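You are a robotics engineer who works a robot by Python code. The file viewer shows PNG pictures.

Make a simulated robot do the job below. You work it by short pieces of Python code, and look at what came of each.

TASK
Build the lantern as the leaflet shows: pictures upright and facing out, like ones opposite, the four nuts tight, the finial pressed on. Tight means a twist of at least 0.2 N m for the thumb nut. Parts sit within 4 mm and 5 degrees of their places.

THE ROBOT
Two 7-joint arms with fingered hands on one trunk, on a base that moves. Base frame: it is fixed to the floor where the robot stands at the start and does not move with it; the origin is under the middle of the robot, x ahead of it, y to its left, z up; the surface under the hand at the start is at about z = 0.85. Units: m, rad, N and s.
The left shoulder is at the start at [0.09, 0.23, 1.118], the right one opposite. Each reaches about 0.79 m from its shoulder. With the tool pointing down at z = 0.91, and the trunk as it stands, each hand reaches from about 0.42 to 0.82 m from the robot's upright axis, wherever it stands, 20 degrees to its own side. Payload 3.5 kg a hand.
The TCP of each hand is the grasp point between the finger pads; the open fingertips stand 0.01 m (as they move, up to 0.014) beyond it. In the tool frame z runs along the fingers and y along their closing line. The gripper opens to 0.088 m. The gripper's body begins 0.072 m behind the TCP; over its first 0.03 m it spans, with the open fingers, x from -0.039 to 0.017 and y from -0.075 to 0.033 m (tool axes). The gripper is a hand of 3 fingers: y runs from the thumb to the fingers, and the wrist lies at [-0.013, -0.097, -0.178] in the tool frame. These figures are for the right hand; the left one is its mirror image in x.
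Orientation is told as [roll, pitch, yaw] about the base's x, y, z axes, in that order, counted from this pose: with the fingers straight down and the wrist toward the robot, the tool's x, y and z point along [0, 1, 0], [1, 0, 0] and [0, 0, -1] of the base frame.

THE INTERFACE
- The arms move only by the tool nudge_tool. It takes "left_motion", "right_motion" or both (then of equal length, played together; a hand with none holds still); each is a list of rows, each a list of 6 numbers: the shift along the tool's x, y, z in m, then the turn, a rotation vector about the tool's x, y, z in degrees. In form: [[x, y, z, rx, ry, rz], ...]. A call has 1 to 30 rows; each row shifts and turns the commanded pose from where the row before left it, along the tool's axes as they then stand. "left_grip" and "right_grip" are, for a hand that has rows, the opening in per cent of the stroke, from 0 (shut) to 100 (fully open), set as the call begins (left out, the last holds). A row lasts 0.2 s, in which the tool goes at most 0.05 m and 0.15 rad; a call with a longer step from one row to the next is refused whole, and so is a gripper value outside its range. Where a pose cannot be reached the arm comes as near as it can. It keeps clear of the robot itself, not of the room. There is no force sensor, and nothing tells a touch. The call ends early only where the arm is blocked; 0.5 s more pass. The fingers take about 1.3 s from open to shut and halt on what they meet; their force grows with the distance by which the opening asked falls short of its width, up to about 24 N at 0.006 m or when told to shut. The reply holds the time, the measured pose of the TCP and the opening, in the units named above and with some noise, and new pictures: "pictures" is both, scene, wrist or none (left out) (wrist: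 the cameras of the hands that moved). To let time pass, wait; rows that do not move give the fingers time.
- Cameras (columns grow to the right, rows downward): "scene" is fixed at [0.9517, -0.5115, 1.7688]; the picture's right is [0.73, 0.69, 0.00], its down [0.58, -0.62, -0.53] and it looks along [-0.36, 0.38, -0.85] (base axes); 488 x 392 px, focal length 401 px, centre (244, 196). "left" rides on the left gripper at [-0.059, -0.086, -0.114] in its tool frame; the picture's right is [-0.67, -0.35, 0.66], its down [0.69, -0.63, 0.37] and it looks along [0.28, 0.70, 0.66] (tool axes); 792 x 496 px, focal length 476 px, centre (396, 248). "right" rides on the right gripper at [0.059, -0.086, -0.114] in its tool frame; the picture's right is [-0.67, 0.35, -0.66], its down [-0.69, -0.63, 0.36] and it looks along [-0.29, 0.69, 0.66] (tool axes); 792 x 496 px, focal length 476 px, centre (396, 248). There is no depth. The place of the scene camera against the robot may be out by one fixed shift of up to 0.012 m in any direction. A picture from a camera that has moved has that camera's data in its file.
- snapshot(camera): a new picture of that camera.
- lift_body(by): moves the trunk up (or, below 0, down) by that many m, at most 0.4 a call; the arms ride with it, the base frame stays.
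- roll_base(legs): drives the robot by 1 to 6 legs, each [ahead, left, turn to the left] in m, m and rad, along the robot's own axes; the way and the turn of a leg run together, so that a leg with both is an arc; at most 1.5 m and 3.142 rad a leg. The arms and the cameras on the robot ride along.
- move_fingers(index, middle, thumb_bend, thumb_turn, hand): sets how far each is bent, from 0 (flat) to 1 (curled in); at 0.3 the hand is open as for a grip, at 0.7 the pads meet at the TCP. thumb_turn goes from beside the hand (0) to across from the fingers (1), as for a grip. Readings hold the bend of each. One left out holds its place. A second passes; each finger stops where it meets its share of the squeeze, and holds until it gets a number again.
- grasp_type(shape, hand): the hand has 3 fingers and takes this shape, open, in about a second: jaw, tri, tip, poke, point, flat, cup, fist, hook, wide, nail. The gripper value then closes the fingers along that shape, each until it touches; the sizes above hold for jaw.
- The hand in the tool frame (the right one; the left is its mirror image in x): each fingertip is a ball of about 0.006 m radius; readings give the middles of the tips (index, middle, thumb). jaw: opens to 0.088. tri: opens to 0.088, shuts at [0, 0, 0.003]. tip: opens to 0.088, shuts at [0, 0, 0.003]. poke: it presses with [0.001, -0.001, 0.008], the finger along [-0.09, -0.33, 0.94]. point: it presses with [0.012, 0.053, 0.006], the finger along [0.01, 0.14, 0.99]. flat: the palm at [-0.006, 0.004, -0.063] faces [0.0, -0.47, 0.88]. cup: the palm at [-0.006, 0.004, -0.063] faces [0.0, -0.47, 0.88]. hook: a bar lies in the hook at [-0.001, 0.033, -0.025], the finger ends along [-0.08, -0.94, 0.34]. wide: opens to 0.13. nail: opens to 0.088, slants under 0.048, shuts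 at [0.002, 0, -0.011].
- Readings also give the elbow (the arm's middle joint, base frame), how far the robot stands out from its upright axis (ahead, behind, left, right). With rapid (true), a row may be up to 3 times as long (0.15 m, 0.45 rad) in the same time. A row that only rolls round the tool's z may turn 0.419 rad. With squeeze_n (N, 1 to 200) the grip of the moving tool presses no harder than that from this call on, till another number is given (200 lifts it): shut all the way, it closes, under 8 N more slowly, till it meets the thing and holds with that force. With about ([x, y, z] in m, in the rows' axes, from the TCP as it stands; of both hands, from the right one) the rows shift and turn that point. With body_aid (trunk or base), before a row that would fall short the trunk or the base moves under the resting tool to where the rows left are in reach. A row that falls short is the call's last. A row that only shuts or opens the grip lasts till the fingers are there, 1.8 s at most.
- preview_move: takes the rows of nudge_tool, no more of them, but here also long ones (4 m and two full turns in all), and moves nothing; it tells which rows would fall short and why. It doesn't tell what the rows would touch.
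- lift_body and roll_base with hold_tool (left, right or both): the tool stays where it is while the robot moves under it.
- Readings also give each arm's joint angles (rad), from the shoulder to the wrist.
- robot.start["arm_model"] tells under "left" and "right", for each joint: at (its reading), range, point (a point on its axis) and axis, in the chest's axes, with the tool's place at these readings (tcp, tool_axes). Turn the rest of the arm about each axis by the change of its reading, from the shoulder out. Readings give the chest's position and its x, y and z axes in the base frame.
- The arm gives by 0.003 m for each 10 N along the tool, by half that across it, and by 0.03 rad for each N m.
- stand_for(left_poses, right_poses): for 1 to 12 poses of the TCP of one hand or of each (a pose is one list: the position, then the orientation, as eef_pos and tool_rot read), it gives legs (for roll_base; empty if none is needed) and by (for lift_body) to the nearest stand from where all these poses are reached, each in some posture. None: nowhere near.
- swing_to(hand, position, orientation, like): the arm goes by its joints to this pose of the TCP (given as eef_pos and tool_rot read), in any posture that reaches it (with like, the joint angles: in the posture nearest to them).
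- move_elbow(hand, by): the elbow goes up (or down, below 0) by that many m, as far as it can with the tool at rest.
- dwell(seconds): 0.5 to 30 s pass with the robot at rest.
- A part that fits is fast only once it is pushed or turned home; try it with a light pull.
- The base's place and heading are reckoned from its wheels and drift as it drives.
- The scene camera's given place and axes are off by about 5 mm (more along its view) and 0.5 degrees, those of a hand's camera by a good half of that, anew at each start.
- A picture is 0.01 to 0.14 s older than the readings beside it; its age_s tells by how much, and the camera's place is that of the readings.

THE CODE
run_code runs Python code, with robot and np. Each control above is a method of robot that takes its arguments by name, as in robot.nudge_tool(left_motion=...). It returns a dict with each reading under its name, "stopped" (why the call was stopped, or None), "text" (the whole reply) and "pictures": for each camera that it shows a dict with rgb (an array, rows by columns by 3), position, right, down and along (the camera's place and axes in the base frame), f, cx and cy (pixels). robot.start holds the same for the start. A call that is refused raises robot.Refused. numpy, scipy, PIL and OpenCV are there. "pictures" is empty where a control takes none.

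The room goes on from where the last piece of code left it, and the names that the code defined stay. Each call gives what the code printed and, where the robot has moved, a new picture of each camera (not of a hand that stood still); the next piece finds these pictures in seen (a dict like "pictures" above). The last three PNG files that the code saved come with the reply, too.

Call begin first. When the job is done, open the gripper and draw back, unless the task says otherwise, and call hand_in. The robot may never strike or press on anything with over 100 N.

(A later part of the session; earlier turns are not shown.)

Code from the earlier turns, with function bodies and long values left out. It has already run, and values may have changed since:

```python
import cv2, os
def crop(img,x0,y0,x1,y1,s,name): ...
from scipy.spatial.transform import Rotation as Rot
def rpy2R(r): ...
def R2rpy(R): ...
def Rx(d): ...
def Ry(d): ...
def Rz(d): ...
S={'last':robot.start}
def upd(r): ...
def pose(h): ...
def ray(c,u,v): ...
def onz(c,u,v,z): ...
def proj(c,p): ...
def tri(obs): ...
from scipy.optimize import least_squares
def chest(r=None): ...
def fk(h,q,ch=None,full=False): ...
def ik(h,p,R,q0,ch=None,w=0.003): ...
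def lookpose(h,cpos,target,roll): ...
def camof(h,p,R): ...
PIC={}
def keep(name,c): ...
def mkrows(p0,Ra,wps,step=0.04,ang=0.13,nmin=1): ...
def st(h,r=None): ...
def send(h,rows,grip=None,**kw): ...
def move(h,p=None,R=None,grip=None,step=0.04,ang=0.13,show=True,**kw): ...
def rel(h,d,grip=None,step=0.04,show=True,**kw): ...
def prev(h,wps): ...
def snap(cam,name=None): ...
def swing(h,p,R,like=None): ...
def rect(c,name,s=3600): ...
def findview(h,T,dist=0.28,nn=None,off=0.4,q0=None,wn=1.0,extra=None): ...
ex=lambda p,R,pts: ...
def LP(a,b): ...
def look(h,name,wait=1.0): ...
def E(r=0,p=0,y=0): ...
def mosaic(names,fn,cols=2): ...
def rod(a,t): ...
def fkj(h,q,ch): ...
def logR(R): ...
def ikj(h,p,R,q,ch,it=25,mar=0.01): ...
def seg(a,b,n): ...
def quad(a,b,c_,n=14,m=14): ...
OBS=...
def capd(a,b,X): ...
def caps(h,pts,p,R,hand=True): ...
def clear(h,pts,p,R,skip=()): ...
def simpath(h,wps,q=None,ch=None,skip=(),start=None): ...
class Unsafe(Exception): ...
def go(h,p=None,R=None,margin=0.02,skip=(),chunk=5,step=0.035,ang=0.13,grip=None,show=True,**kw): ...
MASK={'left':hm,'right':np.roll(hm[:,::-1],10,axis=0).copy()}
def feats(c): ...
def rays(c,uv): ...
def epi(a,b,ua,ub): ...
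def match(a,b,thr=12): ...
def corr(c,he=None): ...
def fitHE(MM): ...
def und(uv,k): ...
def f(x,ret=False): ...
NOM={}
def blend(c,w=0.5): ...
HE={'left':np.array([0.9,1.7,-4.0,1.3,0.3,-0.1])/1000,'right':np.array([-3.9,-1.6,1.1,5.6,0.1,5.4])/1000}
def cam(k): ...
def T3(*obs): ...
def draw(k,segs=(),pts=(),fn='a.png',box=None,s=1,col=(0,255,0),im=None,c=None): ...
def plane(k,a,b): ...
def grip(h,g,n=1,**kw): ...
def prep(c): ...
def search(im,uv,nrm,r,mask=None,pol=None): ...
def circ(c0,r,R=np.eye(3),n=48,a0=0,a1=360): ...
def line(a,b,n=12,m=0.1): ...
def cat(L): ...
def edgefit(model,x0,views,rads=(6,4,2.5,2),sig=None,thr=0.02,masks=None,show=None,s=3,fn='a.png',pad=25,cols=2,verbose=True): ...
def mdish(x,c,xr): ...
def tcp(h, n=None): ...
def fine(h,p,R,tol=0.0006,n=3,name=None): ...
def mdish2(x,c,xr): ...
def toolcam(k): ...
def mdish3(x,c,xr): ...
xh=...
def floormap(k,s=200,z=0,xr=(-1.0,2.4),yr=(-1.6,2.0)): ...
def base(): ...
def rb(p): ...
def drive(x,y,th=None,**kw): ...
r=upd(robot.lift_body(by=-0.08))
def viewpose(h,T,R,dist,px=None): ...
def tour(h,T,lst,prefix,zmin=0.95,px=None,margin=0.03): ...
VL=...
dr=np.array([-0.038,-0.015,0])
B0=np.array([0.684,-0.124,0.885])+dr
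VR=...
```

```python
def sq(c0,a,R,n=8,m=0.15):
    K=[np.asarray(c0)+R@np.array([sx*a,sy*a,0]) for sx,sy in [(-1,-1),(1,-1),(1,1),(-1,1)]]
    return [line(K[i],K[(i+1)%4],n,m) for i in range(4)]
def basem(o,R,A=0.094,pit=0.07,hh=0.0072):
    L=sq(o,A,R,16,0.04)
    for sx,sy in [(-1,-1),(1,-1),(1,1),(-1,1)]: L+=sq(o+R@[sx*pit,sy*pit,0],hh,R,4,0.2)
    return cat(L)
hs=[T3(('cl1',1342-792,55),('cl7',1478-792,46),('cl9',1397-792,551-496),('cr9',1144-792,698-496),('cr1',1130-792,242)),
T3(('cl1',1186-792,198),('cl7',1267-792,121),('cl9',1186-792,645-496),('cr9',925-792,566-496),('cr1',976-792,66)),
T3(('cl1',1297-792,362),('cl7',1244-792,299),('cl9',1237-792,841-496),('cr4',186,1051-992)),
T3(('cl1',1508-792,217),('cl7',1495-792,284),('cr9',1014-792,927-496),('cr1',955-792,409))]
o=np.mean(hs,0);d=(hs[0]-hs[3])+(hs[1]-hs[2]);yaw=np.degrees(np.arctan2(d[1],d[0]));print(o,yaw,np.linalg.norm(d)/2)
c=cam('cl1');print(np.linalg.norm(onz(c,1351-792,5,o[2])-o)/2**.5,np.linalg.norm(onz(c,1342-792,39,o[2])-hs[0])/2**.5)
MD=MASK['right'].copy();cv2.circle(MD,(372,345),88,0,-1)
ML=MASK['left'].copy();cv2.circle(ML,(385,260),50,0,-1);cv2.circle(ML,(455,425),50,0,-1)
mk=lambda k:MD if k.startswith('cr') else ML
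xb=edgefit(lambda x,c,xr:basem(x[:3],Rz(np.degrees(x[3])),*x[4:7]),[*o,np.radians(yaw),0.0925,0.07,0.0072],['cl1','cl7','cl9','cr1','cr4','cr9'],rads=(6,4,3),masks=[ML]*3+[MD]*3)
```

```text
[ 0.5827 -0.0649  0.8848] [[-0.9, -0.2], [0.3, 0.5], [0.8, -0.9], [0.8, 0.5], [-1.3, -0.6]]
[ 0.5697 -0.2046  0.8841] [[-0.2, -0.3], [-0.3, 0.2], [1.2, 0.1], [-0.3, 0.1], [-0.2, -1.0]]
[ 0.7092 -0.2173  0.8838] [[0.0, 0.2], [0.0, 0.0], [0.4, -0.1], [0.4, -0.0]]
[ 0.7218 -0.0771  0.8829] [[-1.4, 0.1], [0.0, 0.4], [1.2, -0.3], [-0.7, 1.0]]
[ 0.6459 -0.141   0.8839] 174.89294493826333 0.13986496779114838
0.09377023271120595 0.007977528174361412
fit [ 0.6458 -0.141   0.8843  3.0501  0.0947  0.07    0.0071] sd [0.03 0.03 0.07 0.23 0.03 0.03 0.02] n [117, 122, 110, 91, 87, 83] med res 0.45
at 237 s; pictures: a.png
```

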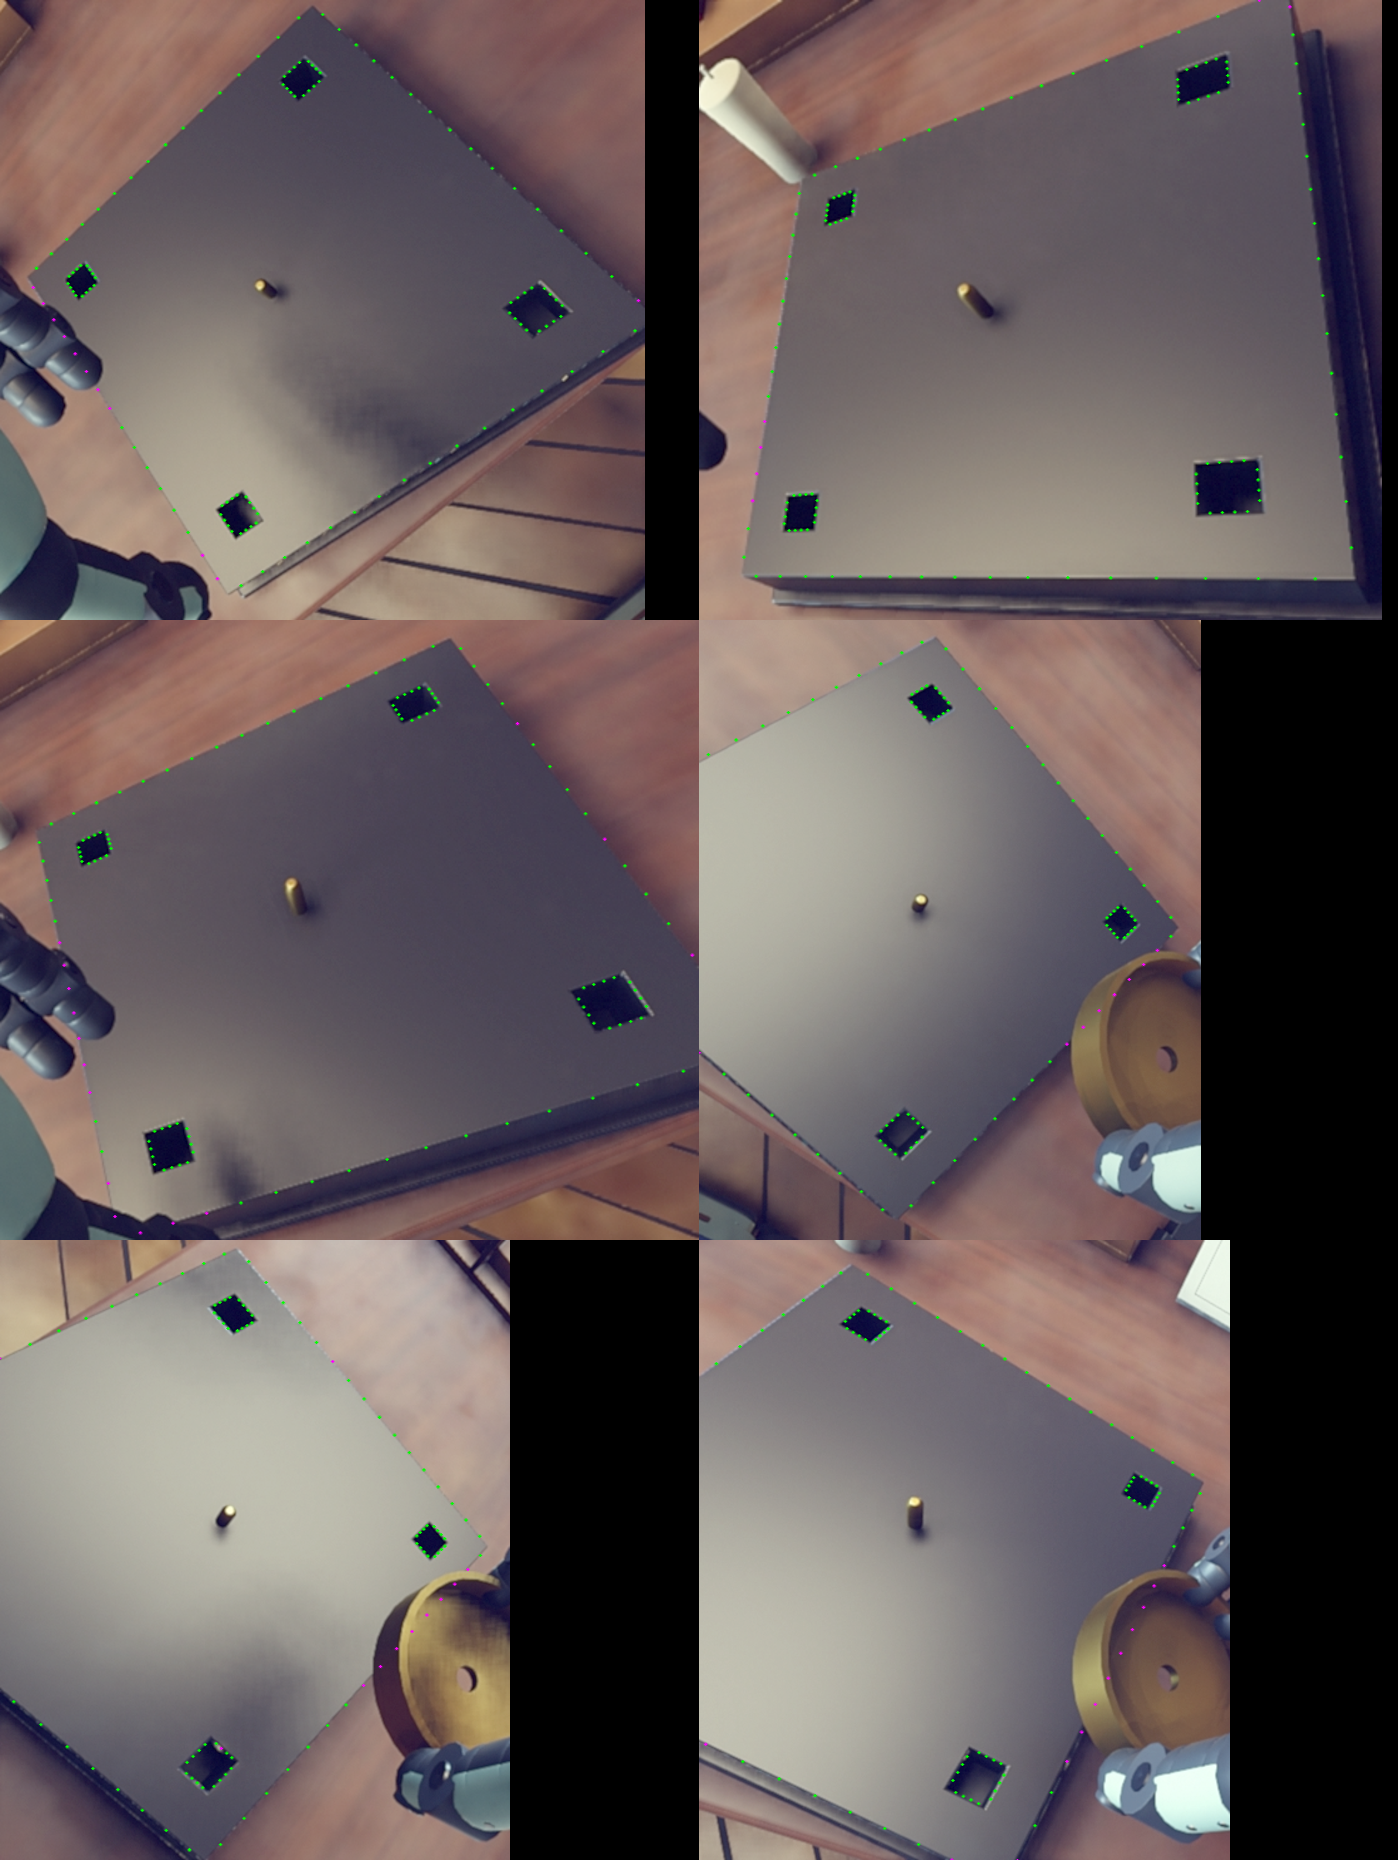

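```python
for h,vs in [('left',VL),('right',VR)]:
    cs=[c for c in PIC.values() if c.get('hand')==h]
    T=np.array([c['tR'].T@(c['position']-c['tp']) for c in cs]);Rm=Rot.from_matrix([c['tR'].T@np.array([c['right'],c['down'],c['along']]).T for c in cs])
    print(h,len(cs),T.mean(0),T.std(0),(Rm.mean().inv()*Rm).as_rotvec().std(0));NOM[h]=(T.mean(0),Rm.mean().as_matrix())
tm=(NOM['left'][0]*[-1,1,1]+NOM['right'][0])/2;print(tm)
views=VL+VR
def perturb(c,n):
    Rc=np.array([c['right'],c['down'],c['along']]).T;Q=Rot.from_rotvec(n[3:]).as_matrix()@Rc
    d=dict(c);d.update(position=c['position']+n[:3],right=Q[:,0],down=Q[:,1],along=Q[:,2]);return d
BL_={k:blend(PIC[k]) for k in views};IMS={k:prep(PIC[k]) for k in views}
MM2={}
for i,a in enumerate(views):
    for b in views[i+1:]:
        ua,ub=match(dict(PIC[a],**{}) if 0 else PIC[a],PIC[b],8)
        if len(ua)>=10:
            ok=(mk(a)[ua[:,1].astype(int),ua[:,0].astype(int)]>0)&(mk(b)[ub[:,1].astype(int),ub[:,0].astype(int)]>0)
            if ok.sum()>=10: MM2[a,b]=(ua[ok][:25],ub[ok][:25])
print(len(MM2))
X=np.r_[xb,HE['left'],HE['right'],np.zeros(6*len(views))]
def cams(X):
    he={'left':X[7:13],'right':X[13:19]}
    return {k:perturb(corr(BL_[k],he),X[19+6*i:25+6*i]) for i,k in enumerate(views)}
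for rad in (4,2.5):
    CC=cams(X);Pt,Tn=basem(X[:3],Rz(np.degrees(X[3])),*X[4:7]);D={}
    for k in views:
        c=CC[k];uv=proj(c,Pt);t=proj(c,Pt+Tn*1e-4)-uv;t/=np.linalg.norm(t,axis=1)[:,None];nr=np.stack([-t[:,1],t[:,0]],1)
        d,m,ok=search(IMS[k],uv,nr,rad,mk(k));ok&=m>0.02;D[k]=(ok,(uv+nr*d[:,None])[ok],nr[ok])
    def rob(e,s): return np.sign(e)*s*np.sqrt(np.log1p((e/s)**2))
    def F(X):
        CC=cams(X);Pt,Tn=basem(X[:3],Rz(np.degrees(X[3])),*X[4:7])
        a=[rob(((proj(CC[k],Pt[D[k][0]])-D[k][1])*D[k][2]).sum(1),0.6)/0.9 for k in views]
        b=[rob(epi(CC[a_],CC[b_],ua,ub),0.4)/0.6 for (a_,b_),(ua,ub) in MM2.items()]
        return np.concatenate(a+b+[X[7:19]/np.array([.004]*3+[.006]*3+[.004]*3+[.006]*3),X[19:]/np.tile([.0004]*3+[.001]*3,len(views))])
    s=least_squares(F,X,x_scale=1e-3,max_nfev=12);X=s.x
print(X[:7]);print((X[7:19]*1000).round(2));print((np.sqrt(np.diag(np.linalg.inv(s.jac.T@s.jac)))[:19]*1000).round(2));print((X[19:].reshape(-1,6).std(0)*1000).round(2));print(HE)
```

```text
left 29 [-0.0587 -0.0856 -0.1135] [0.0009 0.0009 0.0009] [0.0012 0.0015 0.0013]
right 28 [ 0.0588 -0.0855 -0.1142] [0.0009 0.001  0.0009] [0.0012 0.0015 0.001 ]
[ 0.0587 -0.0856 -0.1139]
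59
[ 0.6462 -0.1408  0.8849  3.0468  0.0949  0.0701  0.0071]
[ 0.65  1.91 -4.88  2.42  1.02  2.6  -2.79 -2.54 -0.83  0.64  0.37  7.06]
[0.18 0.16 0.48 1.31 0.37 0.27 0.03 0.53 0.31 1.09 0.94 0.73 1.03 0.57 0.31 1.   1.01 0.76 1.02]
[0.34 0.24 0.22 0.46 0.54 0.44]
{'left': array([ 0.0009,  0.0017, -0.004 ,  0.0013,  0.0003, -0.0001]), 'right': array([-0.0039, -0.0016,  0.0011,  0.0056,  0.0001,  0.0054])}
at 237 s; pictures: none, as the robot has not moved
```

```python
def blend2(c,wp,wr):
    a=blend(c,wr);a['position']=blend(c,wp)['position'];return a
Xs=X.copy()
for wp,wr in [(0.2,0.5),(0.5,0.5),(0.8,0.5),(1,0.5),(0.8,0.2),(0.8,0.8)]:
    BL_={k:blend2(PIC[k],wp,wr) for k in views}
    s=least_squares(F,Xs,x_scale=1e-3,max_nfev=6);print(wp,wr,round(s.cost,1),(s.x[7:19]*1000).round(1),(s.x[19:].reshape(-1,6).std(0)*1000).round(2),s.x[:4])
```

```text
0.2 0.5 449.0 [ 0.2  2.1 -6.1  2.4  0.7  2.3 -2.3 -2.3 -2.   1.1  0.5  6.9] [0.4  0.31 0.32 0.49 0.52 0.47] [ 0.6462 -0.1408  0.8849  3.0472]
0.5 0.5 435.8 [ 0.6  1.9 -4.9  2.4  1.   2.6 -2.8 -2.5 -0.8  0.6  0.4  7.1] [0.34 0.24 0.22 0.46 0.54 0.44] [ 0.6462 -0.1408  0.8849  3.0468]
0.8 0.5 441.7 [ 1.1  1.7 -3.9  2.2  1.2  2.8 -3.2 -2.7  0.1  0.4  0.2  7.1] [0.4  0.29 0.22 0.5  0.59 0.45] [ 0.6463 -0.1407  0.8849  3.0466]
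1 0.5 455.7 [ 1.3  1.5 -3.2  2.1  1.4  2.9 -3.5 -2.8  0.9  0.4 -0.   7.2] [0.47 0.38 0.27 0.55 0.65 0.47] [ 0.6463 -0.1407  0.8848  3.0465]
0.8 0.2 444.9 [ 1.2  1.7 -3.9  2.   0.9  2.2 -3.2 -2.6  0.2  0.6  0.   6.5] [0.4  0.3  0.22 0.53 0.7  0.51] [ 0.6463 -0.1407  0.8848  3.0473]
0.8 0.8 443.7 [ 0.9  1.7 -3.9  2.5  1.5  3.4 -3.2 -2.7  0.1  0.3  0.3  7.8] [0.39 0.3  0.21 0.59 0.55 0.51] [ 0.6462 -0.1407  0.8849  3.0459]
at 237 s; pictures: none, as the robot has not moved
```

```python
HE={'left':Xs[7:13].copy(),'right':Xs[13:19].copy()}
ZB=0.8849
W={1:np.array([Xs[0],Xs[1],Xs[3]])};S['ep']=1
for k,c in PIC.items():
    if 'hand' in c: c['ep']=1 if (k in views or k in ('g1','g2','d8')) else 0
def W2(ep=None):
    w=W[S['ep'] if ep is None else ep];return np.array([w[0],w[1],0]),Rz(np.degrees(w[2]))
def rawpose(h):
    r=S['last']; return np.array(r[h+'_eef_pos']),rpy2R(r[h+'_tool_rot'])
def pose(h):
    o,Q=W2();p,R=rawpose(h);return Q.T@(p-o),Q.T@R
def chest(r=None):
    r=r or S['last'];o,Q=W2();return Q.T@(np.array(r['chest position'])-o),Q.T@np.array(r['chest axes']).T
def base():
    o,Q=W2();b=S['last']['robot x, y, heading'];p=Q.T@(np.array([b[0],b[1],0])-o);return np.array([p[0],p[1],(b[2]-W[S['ep']][2]+np.pi)%(2*np.pi)-np.pi])
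def elbow(h):
    o,Q=W2();return Q.T@(np.array(S['last'][h+'_elbow'])-o)
def look(h,name,wait=1.0):
    if wait: upd(robot.dwell(seconds=max(0.5,wait)))
    c=dict(snap(h));c['hand']=h;c['tp'],c['tR']=rawpose(h);c['tips']=S['last'][h+'_fingertips'];c['ep']=S['ep'];PIC[name]=c;return c
def tow(c,ep):
    o,Q=W2(ep);d=dict(c);d.update(position=Q.T@(c['position']-o),right=Q.T@c['right'],down=Q.T@c['down'],along=Q.T@c['along']);return d
def cam(k):
    c=PIC[k] if isinstance(k,str) else k
    if 'hand' in c: return tow(corr(blend(c)),c['ep'])
    if 'h' in c or c.get('world'): return c
    d=tow(c,0);d['world']=True;return d
def toolof(k):
    c=PIC[k];t,Rm=NOM[c['hand']];b=blend(c);Rc=np.array([b['right'],b['down'],b['along']]).T;R=Rc@Rm.T;o,Q=W2(c['ep'])
    return Q.T@(b['position']-R@t-o),Q.T@R
def tcp(h,n=None,wait=0.8):
    look(h,n or '_tmp',wait);return toolof(n or '_tmp')
def st(h,r=None):
    r=S['last'];p,R=pose(h)
    print(h,'t',r['t'],'p',p,'rpy',np.degrees(R2rpy(R)).round(1),'w',r[h+'_grip_width'],'q',np.array(r[h+'_joint angles']).round(2),'stop',r['stopped'])
def swing(h,p,R,like=None):
    o,Q=W2();kw={} if like is None else {'like':[float(x) for x in like]}
    r=upd(robot.swing_to(hand=h,position=[float(x) for x in o+Q@np.asarray(p)],orientation=[float(x) for x in R2rpy(Q@R)],**kw));st(h);return r
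def drive(x,y,th=None,**kw):
    b=base();d=np.array([x,y])-b[:2];c_,s_=np.cos(b[2]),np.sin(b[2]);legs=[]
    if np.linalg.norm(d)>0.003: legs.append([float(c_*d[0]+s_*d[1]),float(-s_*d[0]+c_*d[1]),0.])
    if th is not None:
        dt=(np.radians(th)-b[2]+np.pi)%(2*np.pi)-np.pi
        if abs(dt)>0.003: legs.append([0.,0.,float(dt)])
    r=upd(robot.roll_base(legs=legs,**kw));e=S['ep'];S['ep']=max(W)+1;W[S['ep']]=W[e].copy()
    print('base',base()[:2],np.degrees(base()[2]).round(1),r['stands out'],r['stopped'],'epoch',S['ep'])
    if r['stopped']: raise Unsafe(r['stopped'])
    return r
def shiftW(ep,dx,dy,dth):
    # the base was found at (dx,dy,dth) in the present world frame: move the frame onto it
    o,Q=W2(ep);p=o+Q@[dx,dy,0];W[ep]=np.array([p[0],p[1],W[ep][2]+dth])
def register(vs,rads=(8,5,3,2),masks=None,apply=True,fn='a.png',model=None):
    model=model or (lambda x,c,xr:basem([x[0],x[1],ZB+x[2]],Rz(np.degrees(x[3])),0.0949,0.07,0.0071))
    x=edgefit(model,[0,0,0,0],vs,rads=rads,sig=[.02,.02,.001,.05],masks=masks,fn=fn)
    if apply: shiftW(PIC[vs[0]]['ep'],x[0],x[1],x[3])
    return x
W[0]=np.array([0.6838,-0.124,np.radians(175.3)])
register(['L5','L6','L7','R1','R2','L4']);print(W)
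def w0(p): o,Q=W2(0);return Q.T@(np.asarray(p,float)-o)
for k in OBS: OBS[k]=np.array([w0(p) for p in OBS[k]-dr])
print('robot',base(),'posts',OBS['posts'][14::15],'candle',OBS['candle'][0],'leaflet',OBS['leaflet'][[0,19,-20,-1]])
print('table edge',w0([0.8144,-0.4993,0.85]),w0([0.7944,-0.0303,0.85]),w0([0.779,0.3765,0.85]))
st('left');st('right')
```

```text
fit [-0.0001  0.0003 -0.0005  0.001 ] sd [0.04 0.04 0.08 0.38] n [125, 98, 85, 65, 71, 56] med res 0.43
{1: array([ 0.6462, -0.1408,  3.0468]), 0: array([ 0.6839, -0.1243,  3.0605])}
robot [-0.5642 -0.0694  0.1814] posts [[0.2867 0.0451 1.09  ]
 [0.2814 0.1003 1.09  ]
 [0.2753 0.1545 1.09  ]
 [0.2681 0.2091 1.09  ]] candle [0.1419 0.1286 0.85  ] leaflet [[ 0.2337 -0.0242  0.85  ]
 [ 0.3926 -0.0096  1.112 ]
 [ 0.2877 -0.451   0.85  ]
 [ 0.4466 -0.4364  1.112 ]]
table edge [-0.1605  0.3632  0.85  ] [-0.1025 -0.1026  0.85  ] [-0.0543 -0.5069  0.85  ]
left t 237.0 p [-0.1793  0.2657  1.1482] rpy [-0.1  0.2  5.2] w 0.0515 q [ 2.13  1.7  -1.22  2.13  2.26 -1.74  1.41] stop None
right t 237.0 p [-0.0373 -0.1001  0.9783] rpy [14.8  9.9 -4.5] w 0.046 q [ 1.94  1.22 -1.53  2.08  1.74 -1.39  2.13] stop None
at 237 s; pictures: a.png
```

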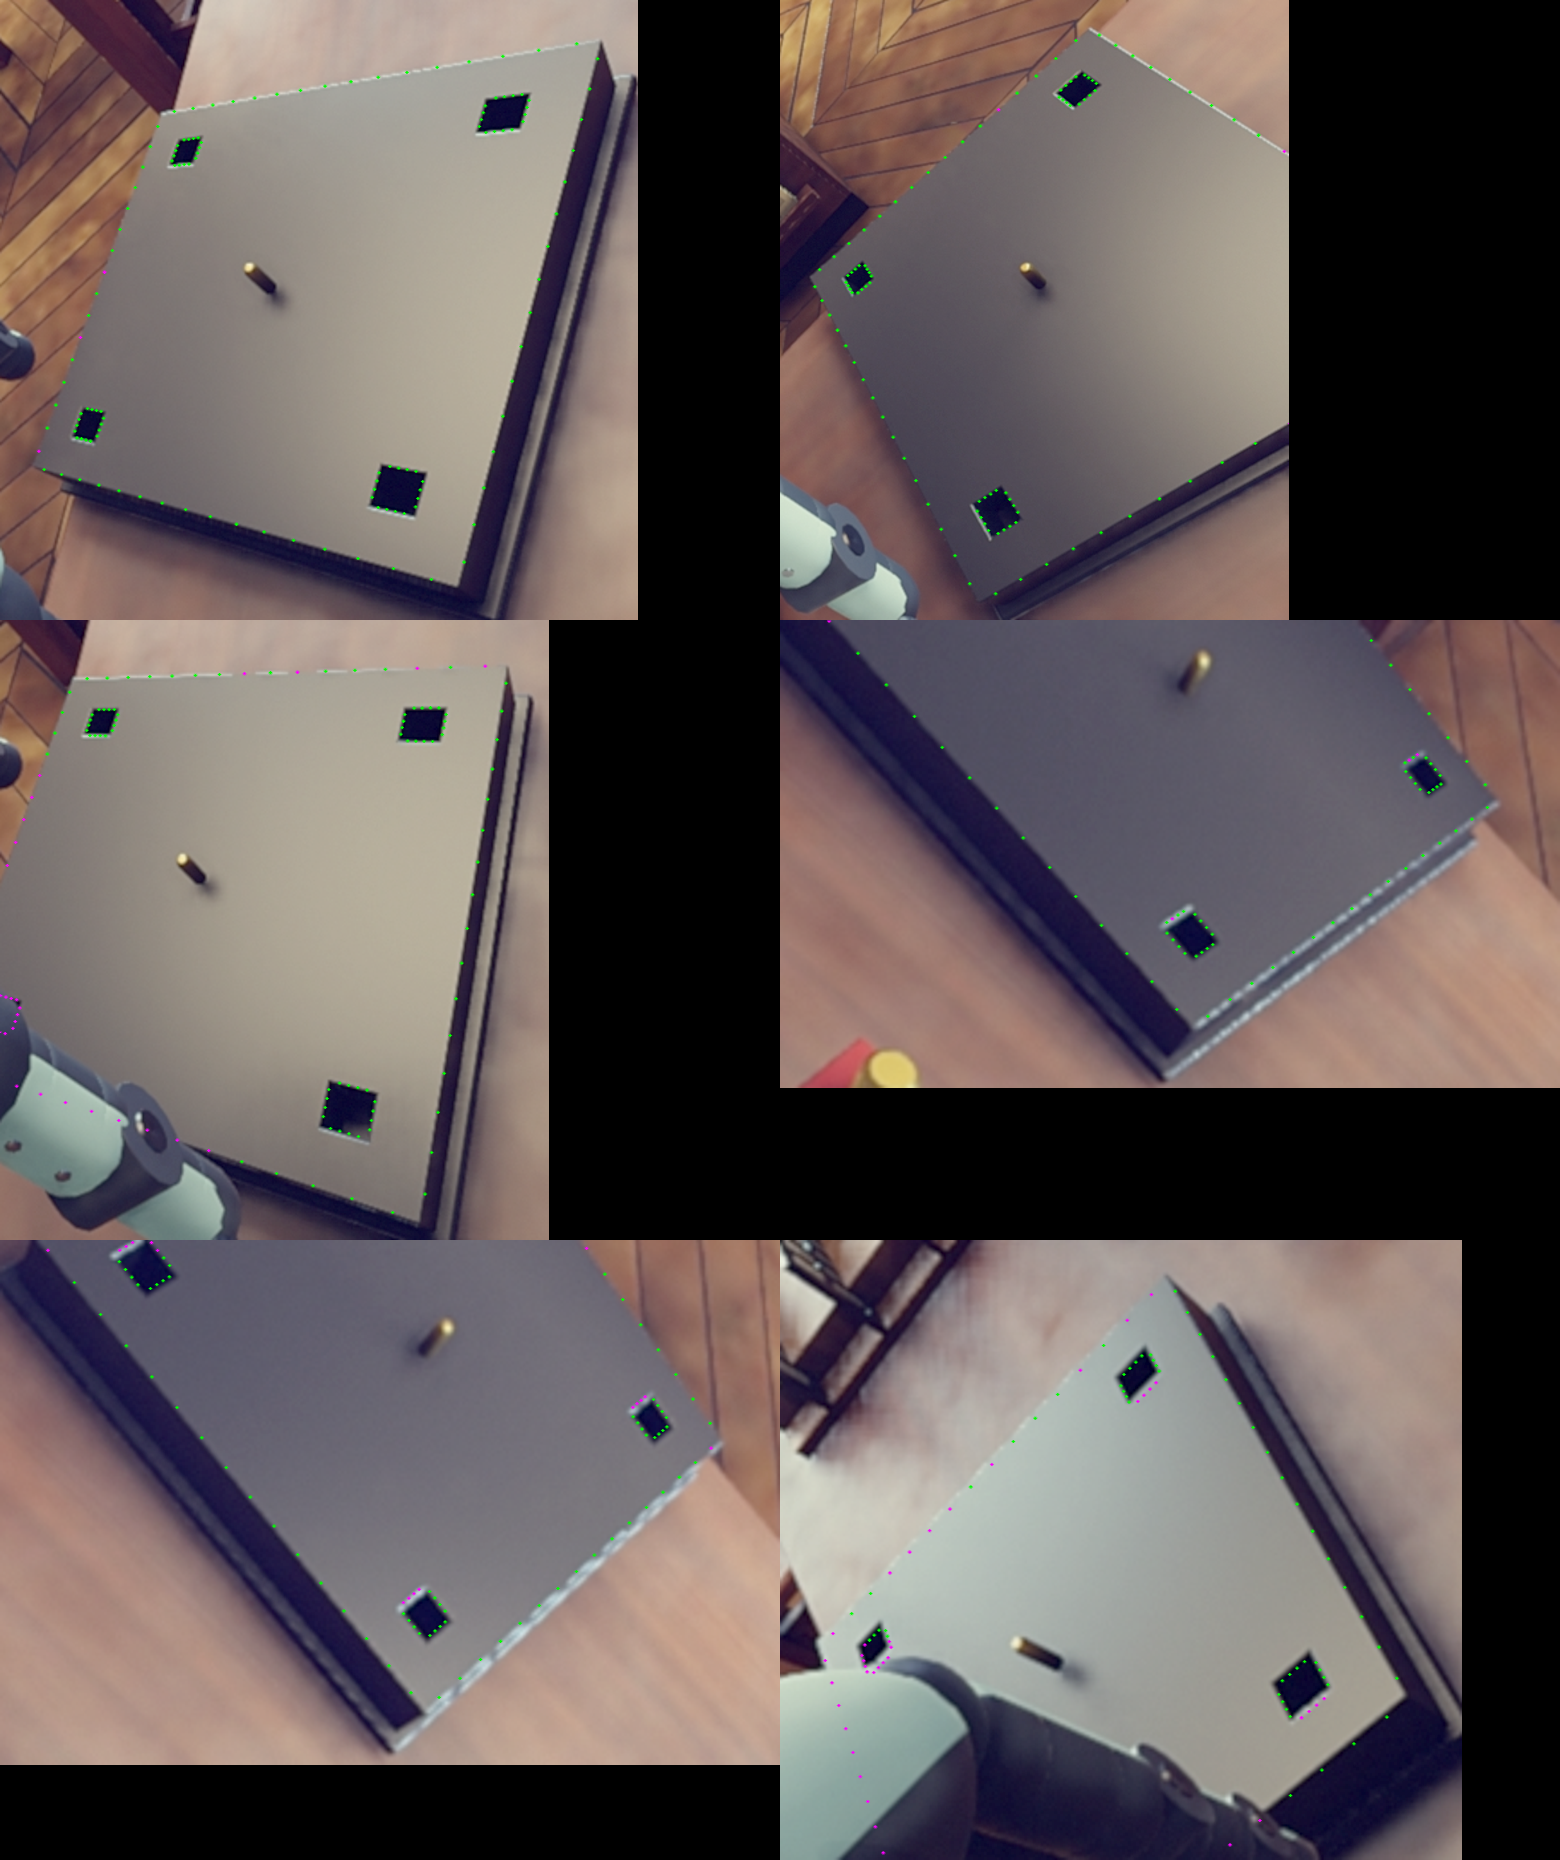

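```python
def cyl(o,ax,r,z0,z1,c,n=8,m=0.1):
    o=np.asarray(o,float);ax=np.asarray(ax,float);v=c['position']-o;v=v-ax*(v@ax);d=np.linalg.norm(v);v/=d;w=np.cross(ax,v);s=r/d
    return [line(o+r*(s*v+k*np.sqrt(1-s*s)*w)+ax*z0,o+r*(s*v+k*np.sqrt(1-s*s)*w)+ax*z1,n,m) for k in (-1,1)]
def azim(c,o): return np.degrees(np.arctan2(c['position'][1]-o[1],c['position'][0]-o[0]))
Z=np.array([0,0,1.])
def mspike(x,c,xr):
    a=azim(c,xr)
    return cat(cyl([x[0],x[1],0],Z,x[2],ZB+0.002,ZB+0.012,c)+[circ([x[0],x[1],x[3]],x[4],n=8,a0=a+130,a1=a+240)])
xs=edgefit(mspike,[0,0,0.0027,ZB+0.0155,0.002],['cr3','cr5','cr6','cr9','cl6','cl8','cl7','cl5'],rads=(3,2,1.5),s=12,pad=8,cols=4,fn='a.png')
def mcandle(x,c,xr):
    a=azim(c,xr)
    return cat(cyl([x[0],x[1],0],Z,x[2],0.87,0.915,c)+[circ([x[0],x[1],x[3]],x[2],n=16,a0=a+100,a1=a+260)])
xc=edgefit(mcandle,[0.1419,0.1286,0.011,0.918],['cr2','cr3','cr5','cr6','cl7','cl9'],rads=(6,3,2),s=4,pad=30,cols=3,fn='b.png')
xh=edgefit(mdish3,xh,[toolcam(k) for k in ['d8','cr3','cr4']],rads=(4,3,2,2),s=5,sig=[.003,.003,.003,.05,.05],masks=[None]*3,fn='c.png',cols=3)
```

```text
fit [-0.0001 -0.0002  0.0026  0.9028 -0.0008] sd [0.04 0.04 0.03 0.26 0.19] n [16, 24, 20, 24, 24, 20, 6, 8] med res 0.28
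fit [0.1415 0.1278 0.0129 0.9207] sd [0.18 0.16 0.07 0.16] n [31, 30, 29, 31, 30, 30] med res 0.37
fit [-0.0006  0.0005 -0.0008  0.01   -0.0106] sd [0.09 0.2  0.24 2.35 2.31] n [107, 114, 116] med res 0.48
at 237 s; pictures: a.png, b.png, c.png
```

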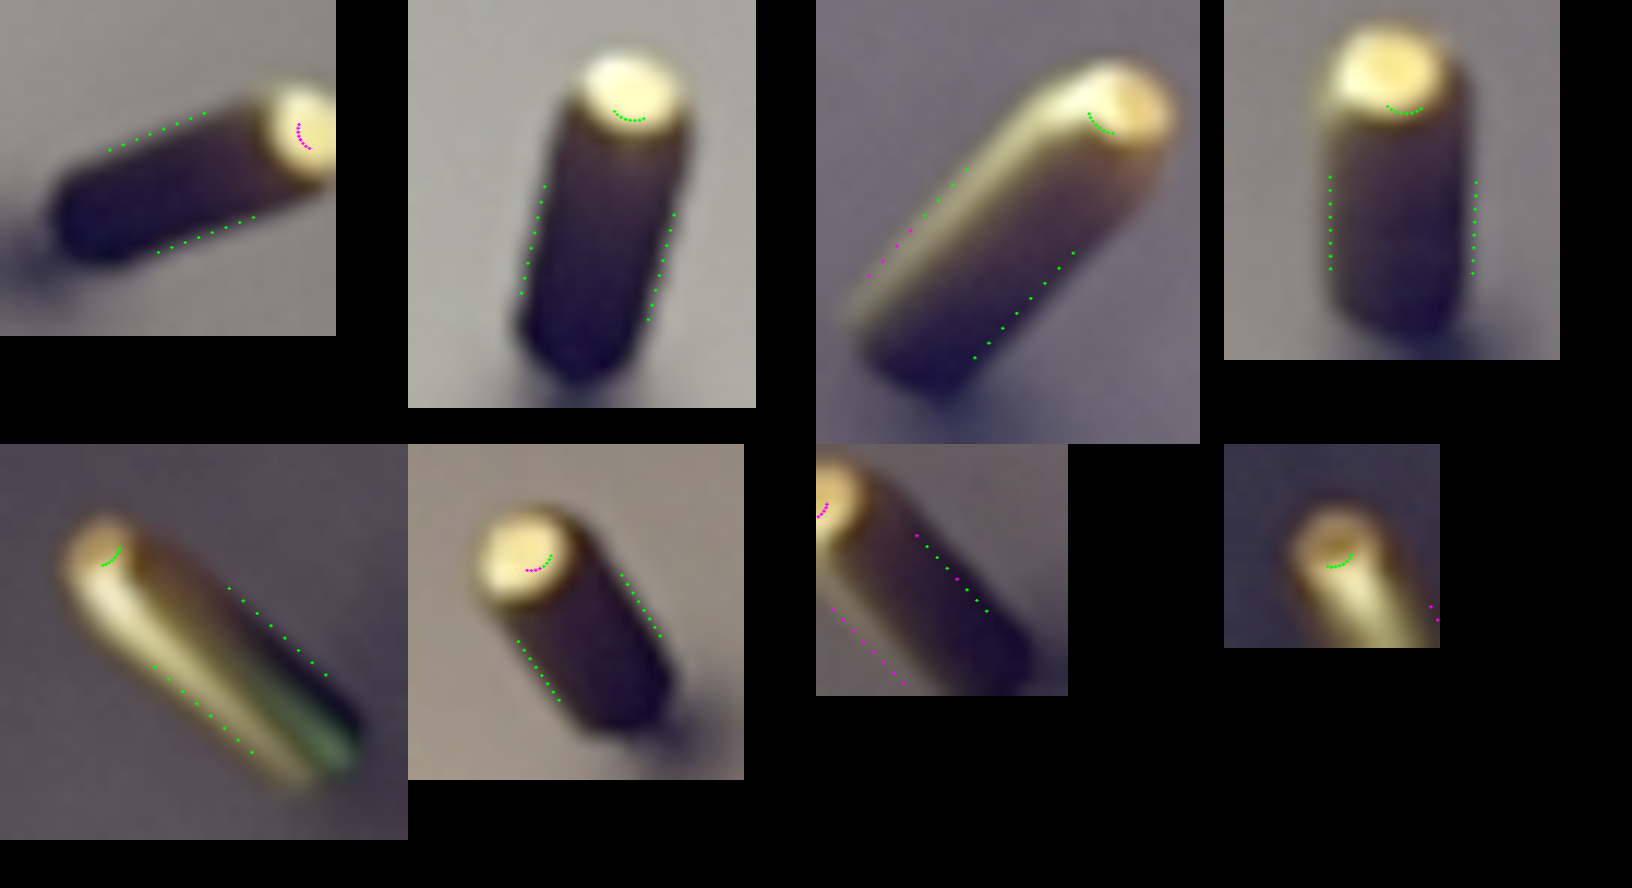

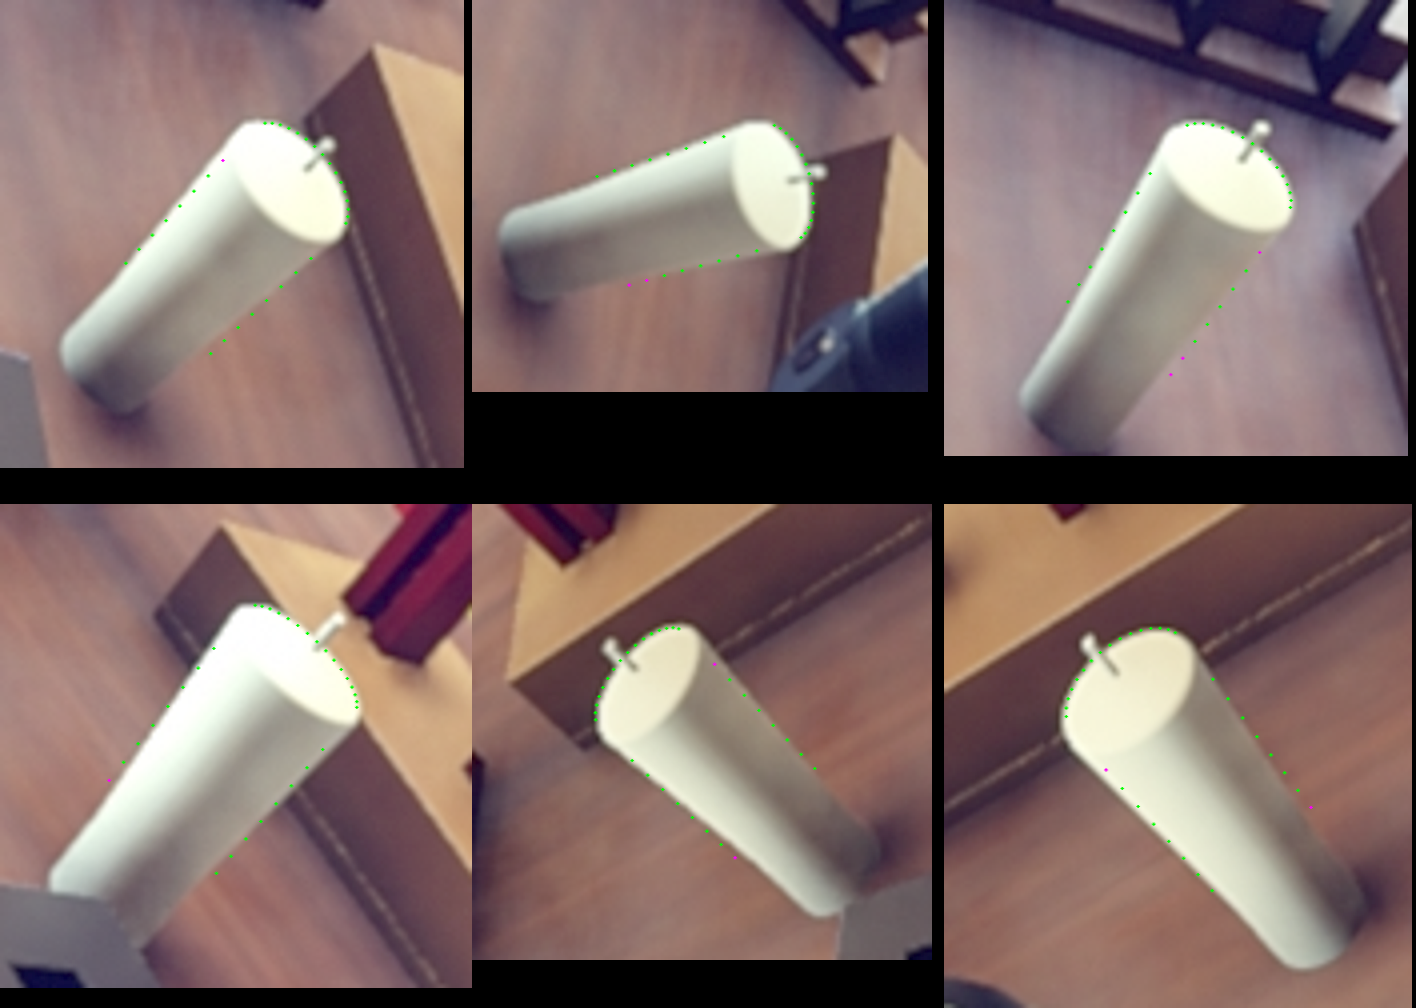

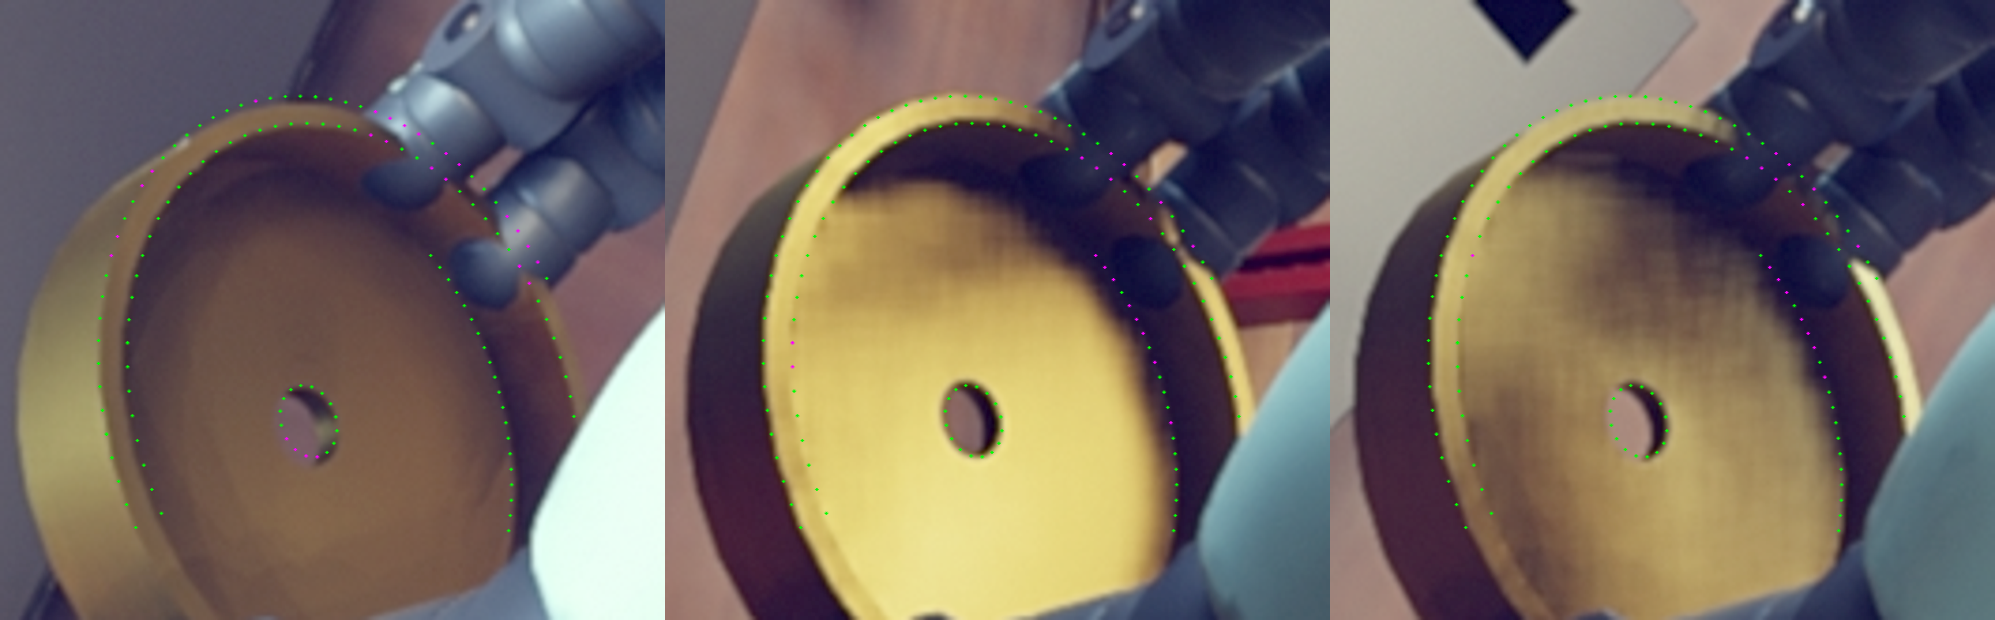

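```python
def fine(h,p,R,tol=0.0006,n=3,name=None):
    for i in range(n+1):
        pe,Re=tcp(h,name);d=np.asarray(p)-pe;rv=logR(R@Re.T)
        if (np.linalg.norm(d)<tol and np.linalg.norm(rv)<0.005) or i==n:break
        g=1 if np.linalg.norm(d)>0.0015 else 0.7
        send(h,mkrows(pe,Re,[(pe+g*d,Rot.from_rotvec(g*rv).as_matrix()@Re)],0.01,0.05))
    print('fine err mm',(-d*1000).round(1),'deg',np.degrees(-rv).round(2),'tries',i);return pe,Re
def armpts(h):
    p,R,pts,J=fkj(h,np.array(S['last'][h+'_joint angles']),chest());return p,R,pts
def setother(h):
    # the other arm as an obstacle for h
    o='left' if h=='right' else 'right';p,R,pts=armpts(o);X=[]
    dirs=np.array([[1,0,0],[-1,0,0],[0,1,0],[0,-1,0],[0,0,1],[0,0,-1]])
    for nm,a,b,r in caps(o,pts,p,R)[1:]:
        for q in seg(a,b,4): X+=list(q+dirs*r)
    X+=[p+R@v for v in ([0,0.05,0],[0,-0.05,0],[0,0.05,-0.05])]
    OBS['other']=np.array(X)
_go=go
def go(h,*a,**k):
    setother(h);return _go(h,*a,**k)
Rd=E(0,0,30)
go('right',np.array([0,0,0.935])-Rd@xh[:3],Rd)
fine('right',np.array([0,0,0.920])-Rd@xh[:3],Rd,name='d9')
Rl=E(0,-15,-50);pl=viewpose('left',[0,0,0.91],Rl,0.27,(620,160));print(pl)
go('left',[-0.13,0.16,1.05],E(0,0,-30))
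go('left',pl,Rl);look('left','d10');look('right','d9',0)
```

```text
right t 239.9 p [0.0001 0.     0.9346] rpy [ 0.1  0.1 30.2] w 0.0455 q [ 1.83  0.87 -1.48  1.78  1.49 -1.24  1.49] stop None
   err mm [ 0.9 -0.2  0.4] deg [0.1 0.1 0.2] clear (np.float64(0.137), 'palm', 'table')
fine err mm [0.2 0.1 0. ] deg [-0.   -0.45  0.09] tries 3
[0.0132 0.1346 0.9921]
left t 246.4 p [-0.1298  0.1584  1.0521] rpy [  0.3   0.1 -30. ] w 0.0515 q [ 1.83  1.42 -1.18  2.14  2.01 -1.28  0.88] stop None
   err mm [ 0.2 -1.6  2.1] deg [ 0.3 -0.1 -0. ] clear (np.float64(0.137), 'palm', 'other')
left t 248.5 p [0.016  0.1354 0.9911] rpy [ -0.1 -15.1 -49.8] w 0.0515 q [ 1.49  1.04 -1.02  1.57  2.04 -0.96 -0.03] stop None
   err mm [ 2.8  0.9 -1. ] deg [-0.2  0.   0.1] clear (np.float64(0.106), 'palm', 'panels')
at 250 s; pictures: scene, right, left
```

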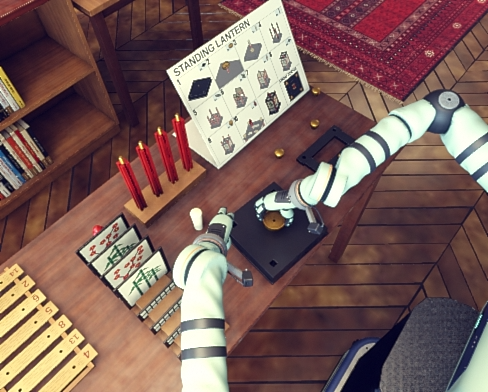

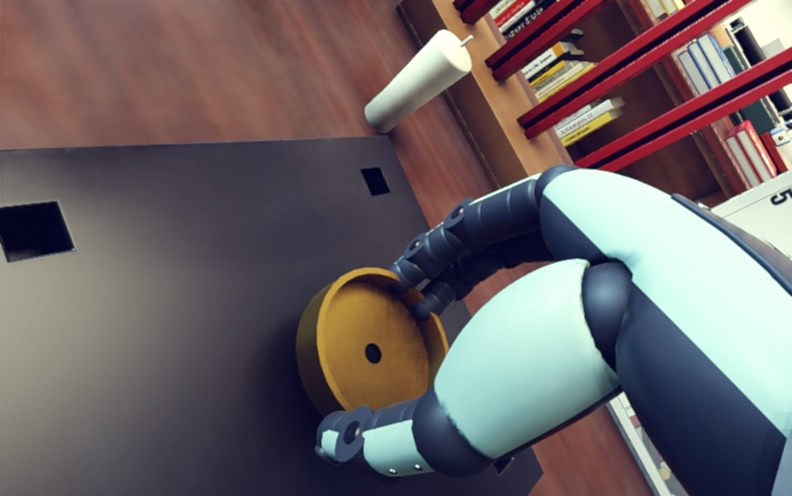

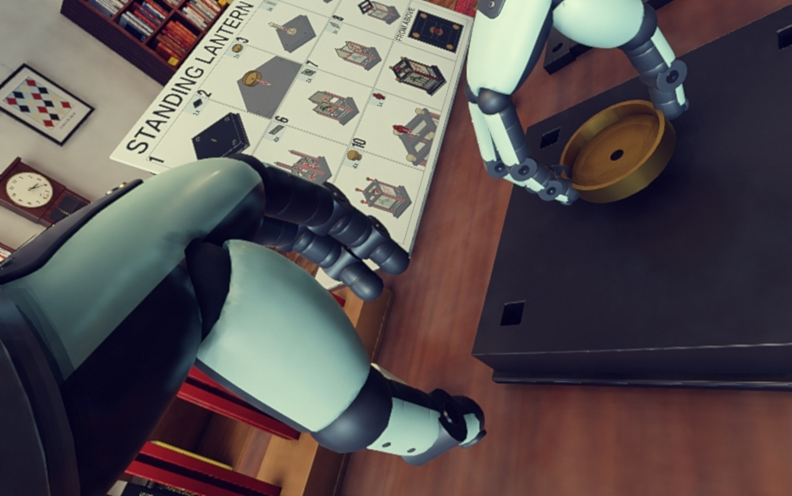

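```python
STATIC=[lambda c:basem([0,0,ZB],np.eye(3),0.0949,0.07,0.0071)]
def refcam(k,static=None,mask=None,rads=(3,2),sp=0.0005,sr=0.001,fn=None):
    c=cam(k);static=static or STATIC[0];P0,T0=static(c)[:2];o=c['position']
    def m(x,c_,xr):
        Q=Rot.from_rotvec(x[3:]).as_matrix();return (P0-o)@Q.T+o+x[:3],T0@Q.T
    x=edgefit(m,np.zeros(6),[c],rads=rads,sig=[sp*2]*3+[sr*2]*3,masks=None if mask is None else [mask],fn=fn,verbose=False)
    Q=Rot.from_rotvec(x[3:]).as_matrix();d=dict(c)
    d.update(position=o-Q.T@x[:3],right=Q.T@c['right'],down=Q.T@c['down'],along=Q.T@c['along'])
    print('refcam',k if isinstance(k,str) else '',(x*1000).round(1),'res',S['res'].round(2));return d
c9=refcam('d9',mask=MD);c10=refcam('d10',mask=ML)
def mdishw(x,c,xr):
    R=Rot.from_rotvec([x[3],x[4],0]).as_matrix();o=x[:3];a=azim(c,xr)
    return cat([circ(o,0.0274,R,a0=a-50,a1=a+50,n=16),circ(o,0.0248,R,a0=a+130,a1=a+230,n=16),circ(o-R@[0,0,0.0089],0.0032,R,n=32),circ(o-R@[0,0,x[5]],0.0274,R,a0=a-40,a1=a+40,n=16)])
x=edgefit(mdishw,[0,0,0.920,0,0,0.011],[c9,c10],rads=(4,3,2),s=5,masks=[None,None],sig=[.003,.003,.003,.03,.03,.002])
print('hole',x[:3]-Rot.from_rotvec([x[3],x[4],0]).as_matrix()@[0,0,0.010])
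```

```text
refcam d9 [-0.3 -0.2  0.  -0.9  0.4 -3.3] res 0.37
refcam d10 [-0.2 -0.3 -0.2  2.4 -0.3  1.6] res 0.37
fit [ 0.0011 -0.0007  0.9196 -0.0377 -0.0081  0.012 ] sd [0.06 0.05 0.08 3.01 2.42 0.09] n [70, 69] med res 0.3
hole [ 0.0012 -0.001   0.9096]
at 250 s; pictures: a.png
```

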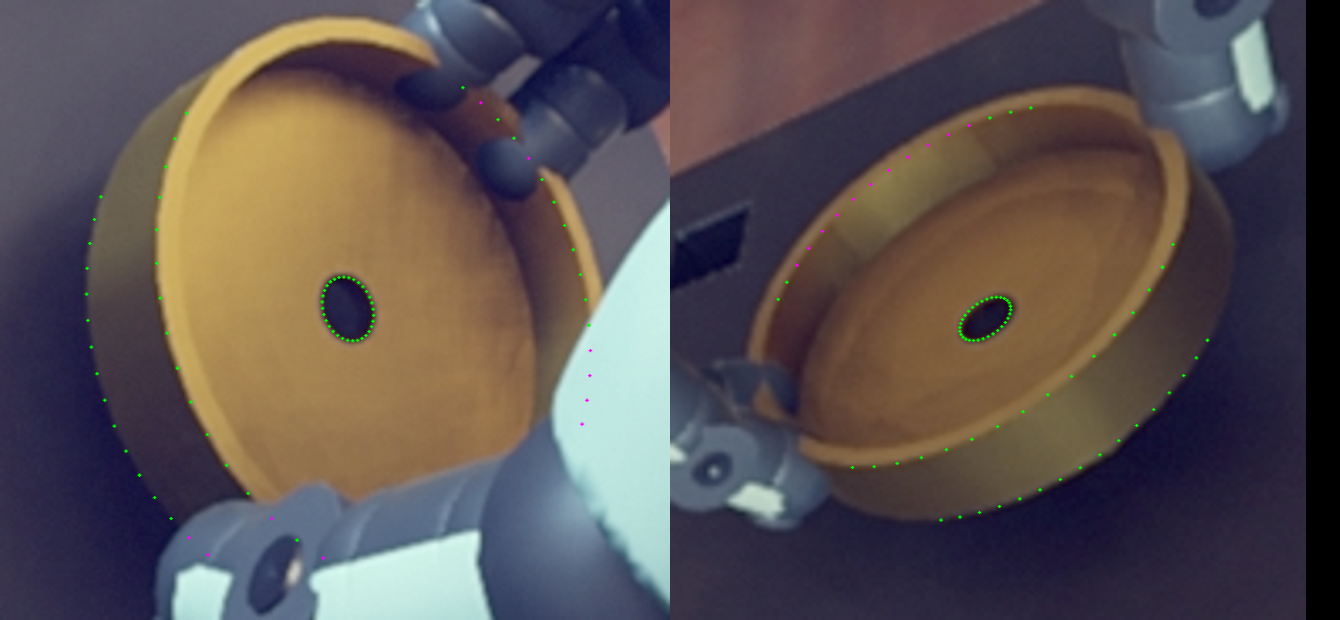

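```python
rel('right',[-0.0012,0.001,-0.002],step=0.002)
def dishnow():
    look('right','d9');look('left','d10',0)
    c9=refcam('d9',mask=MD);c10=refcam('d10',mask=ML)
    x=edgefit(mdishw,S['xd'],[c9,c10],rads=(5,3,2),s=5,masks=[None,None],sig=[.003,.003,.003,.03,.03,.0002]);S['xd']=x
    hh=x[:3]-Rot.from_rotvec([x[3],x[4],0]).as_matrix()@[0,0,0.011];print('hole',hh);return hh
S['xd']=x+[-0.0012,0.001,-0.002,0,0,0];hh=dishnow()
rel('right',[-hh[0],-hh[1],-0.007],step=0.002);S['xd'][:3]+=[-hh[0],-hh[1],-0.007];hh=dishnow()
```

```text
right t 250.2 p [-0.0018  0.0006  0.9182] rpy [-0.2 -0.3 30.1] w 0.0467 q [ 1.8   0.86 -1.49  1.79  1.42 -1.24  1.52] stop None
   moved mm [-2.1  1.3 -1.4]
refcam d9 [-0.7 -0.5  0.1 -0.7 -0.5  0.9] res 0.25
refcam d10 [-0.   0.6 -0.6  0.5 -0.6  0.2] res 0.25
fit [-0.0002  0.0005  0.9181  0.0241  0.0138  0.012 ] sd [0.06 0.05 0.07 2.87 2.19 0.07] n [71, 67] med res 0.18
hole [-0.0004  0.0008  0.9071]
right t 252.7 p [-0.0013 -0.0009  0.9097] rpy [-0.2 -0.3 30.1] w 0.0468 q [ 1.79  0.85 -1.5   1.8   1.4  -1.23  1.53] stop None
   moved mm [ 0.7 -1.6 -8.5]
refcam d9 [-0.3 -0.4 -0.1 -0.8 -0.3  1.1] res 0.21
refcam d10 [-0.1  0.6 -0.6  0.6 -0.7  0.6] res 0.26
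fit [-0.0006 -0.0005  0.91    0.012   0.0072  0.012 ] sd [0.07 0.05 0.09 3.21 2.4  0.07] n [69, 58] med res 0.27
hole [-0.0007 -0.0003  0.899 ]
at 254 s; pictures: scene, right, a.png
```

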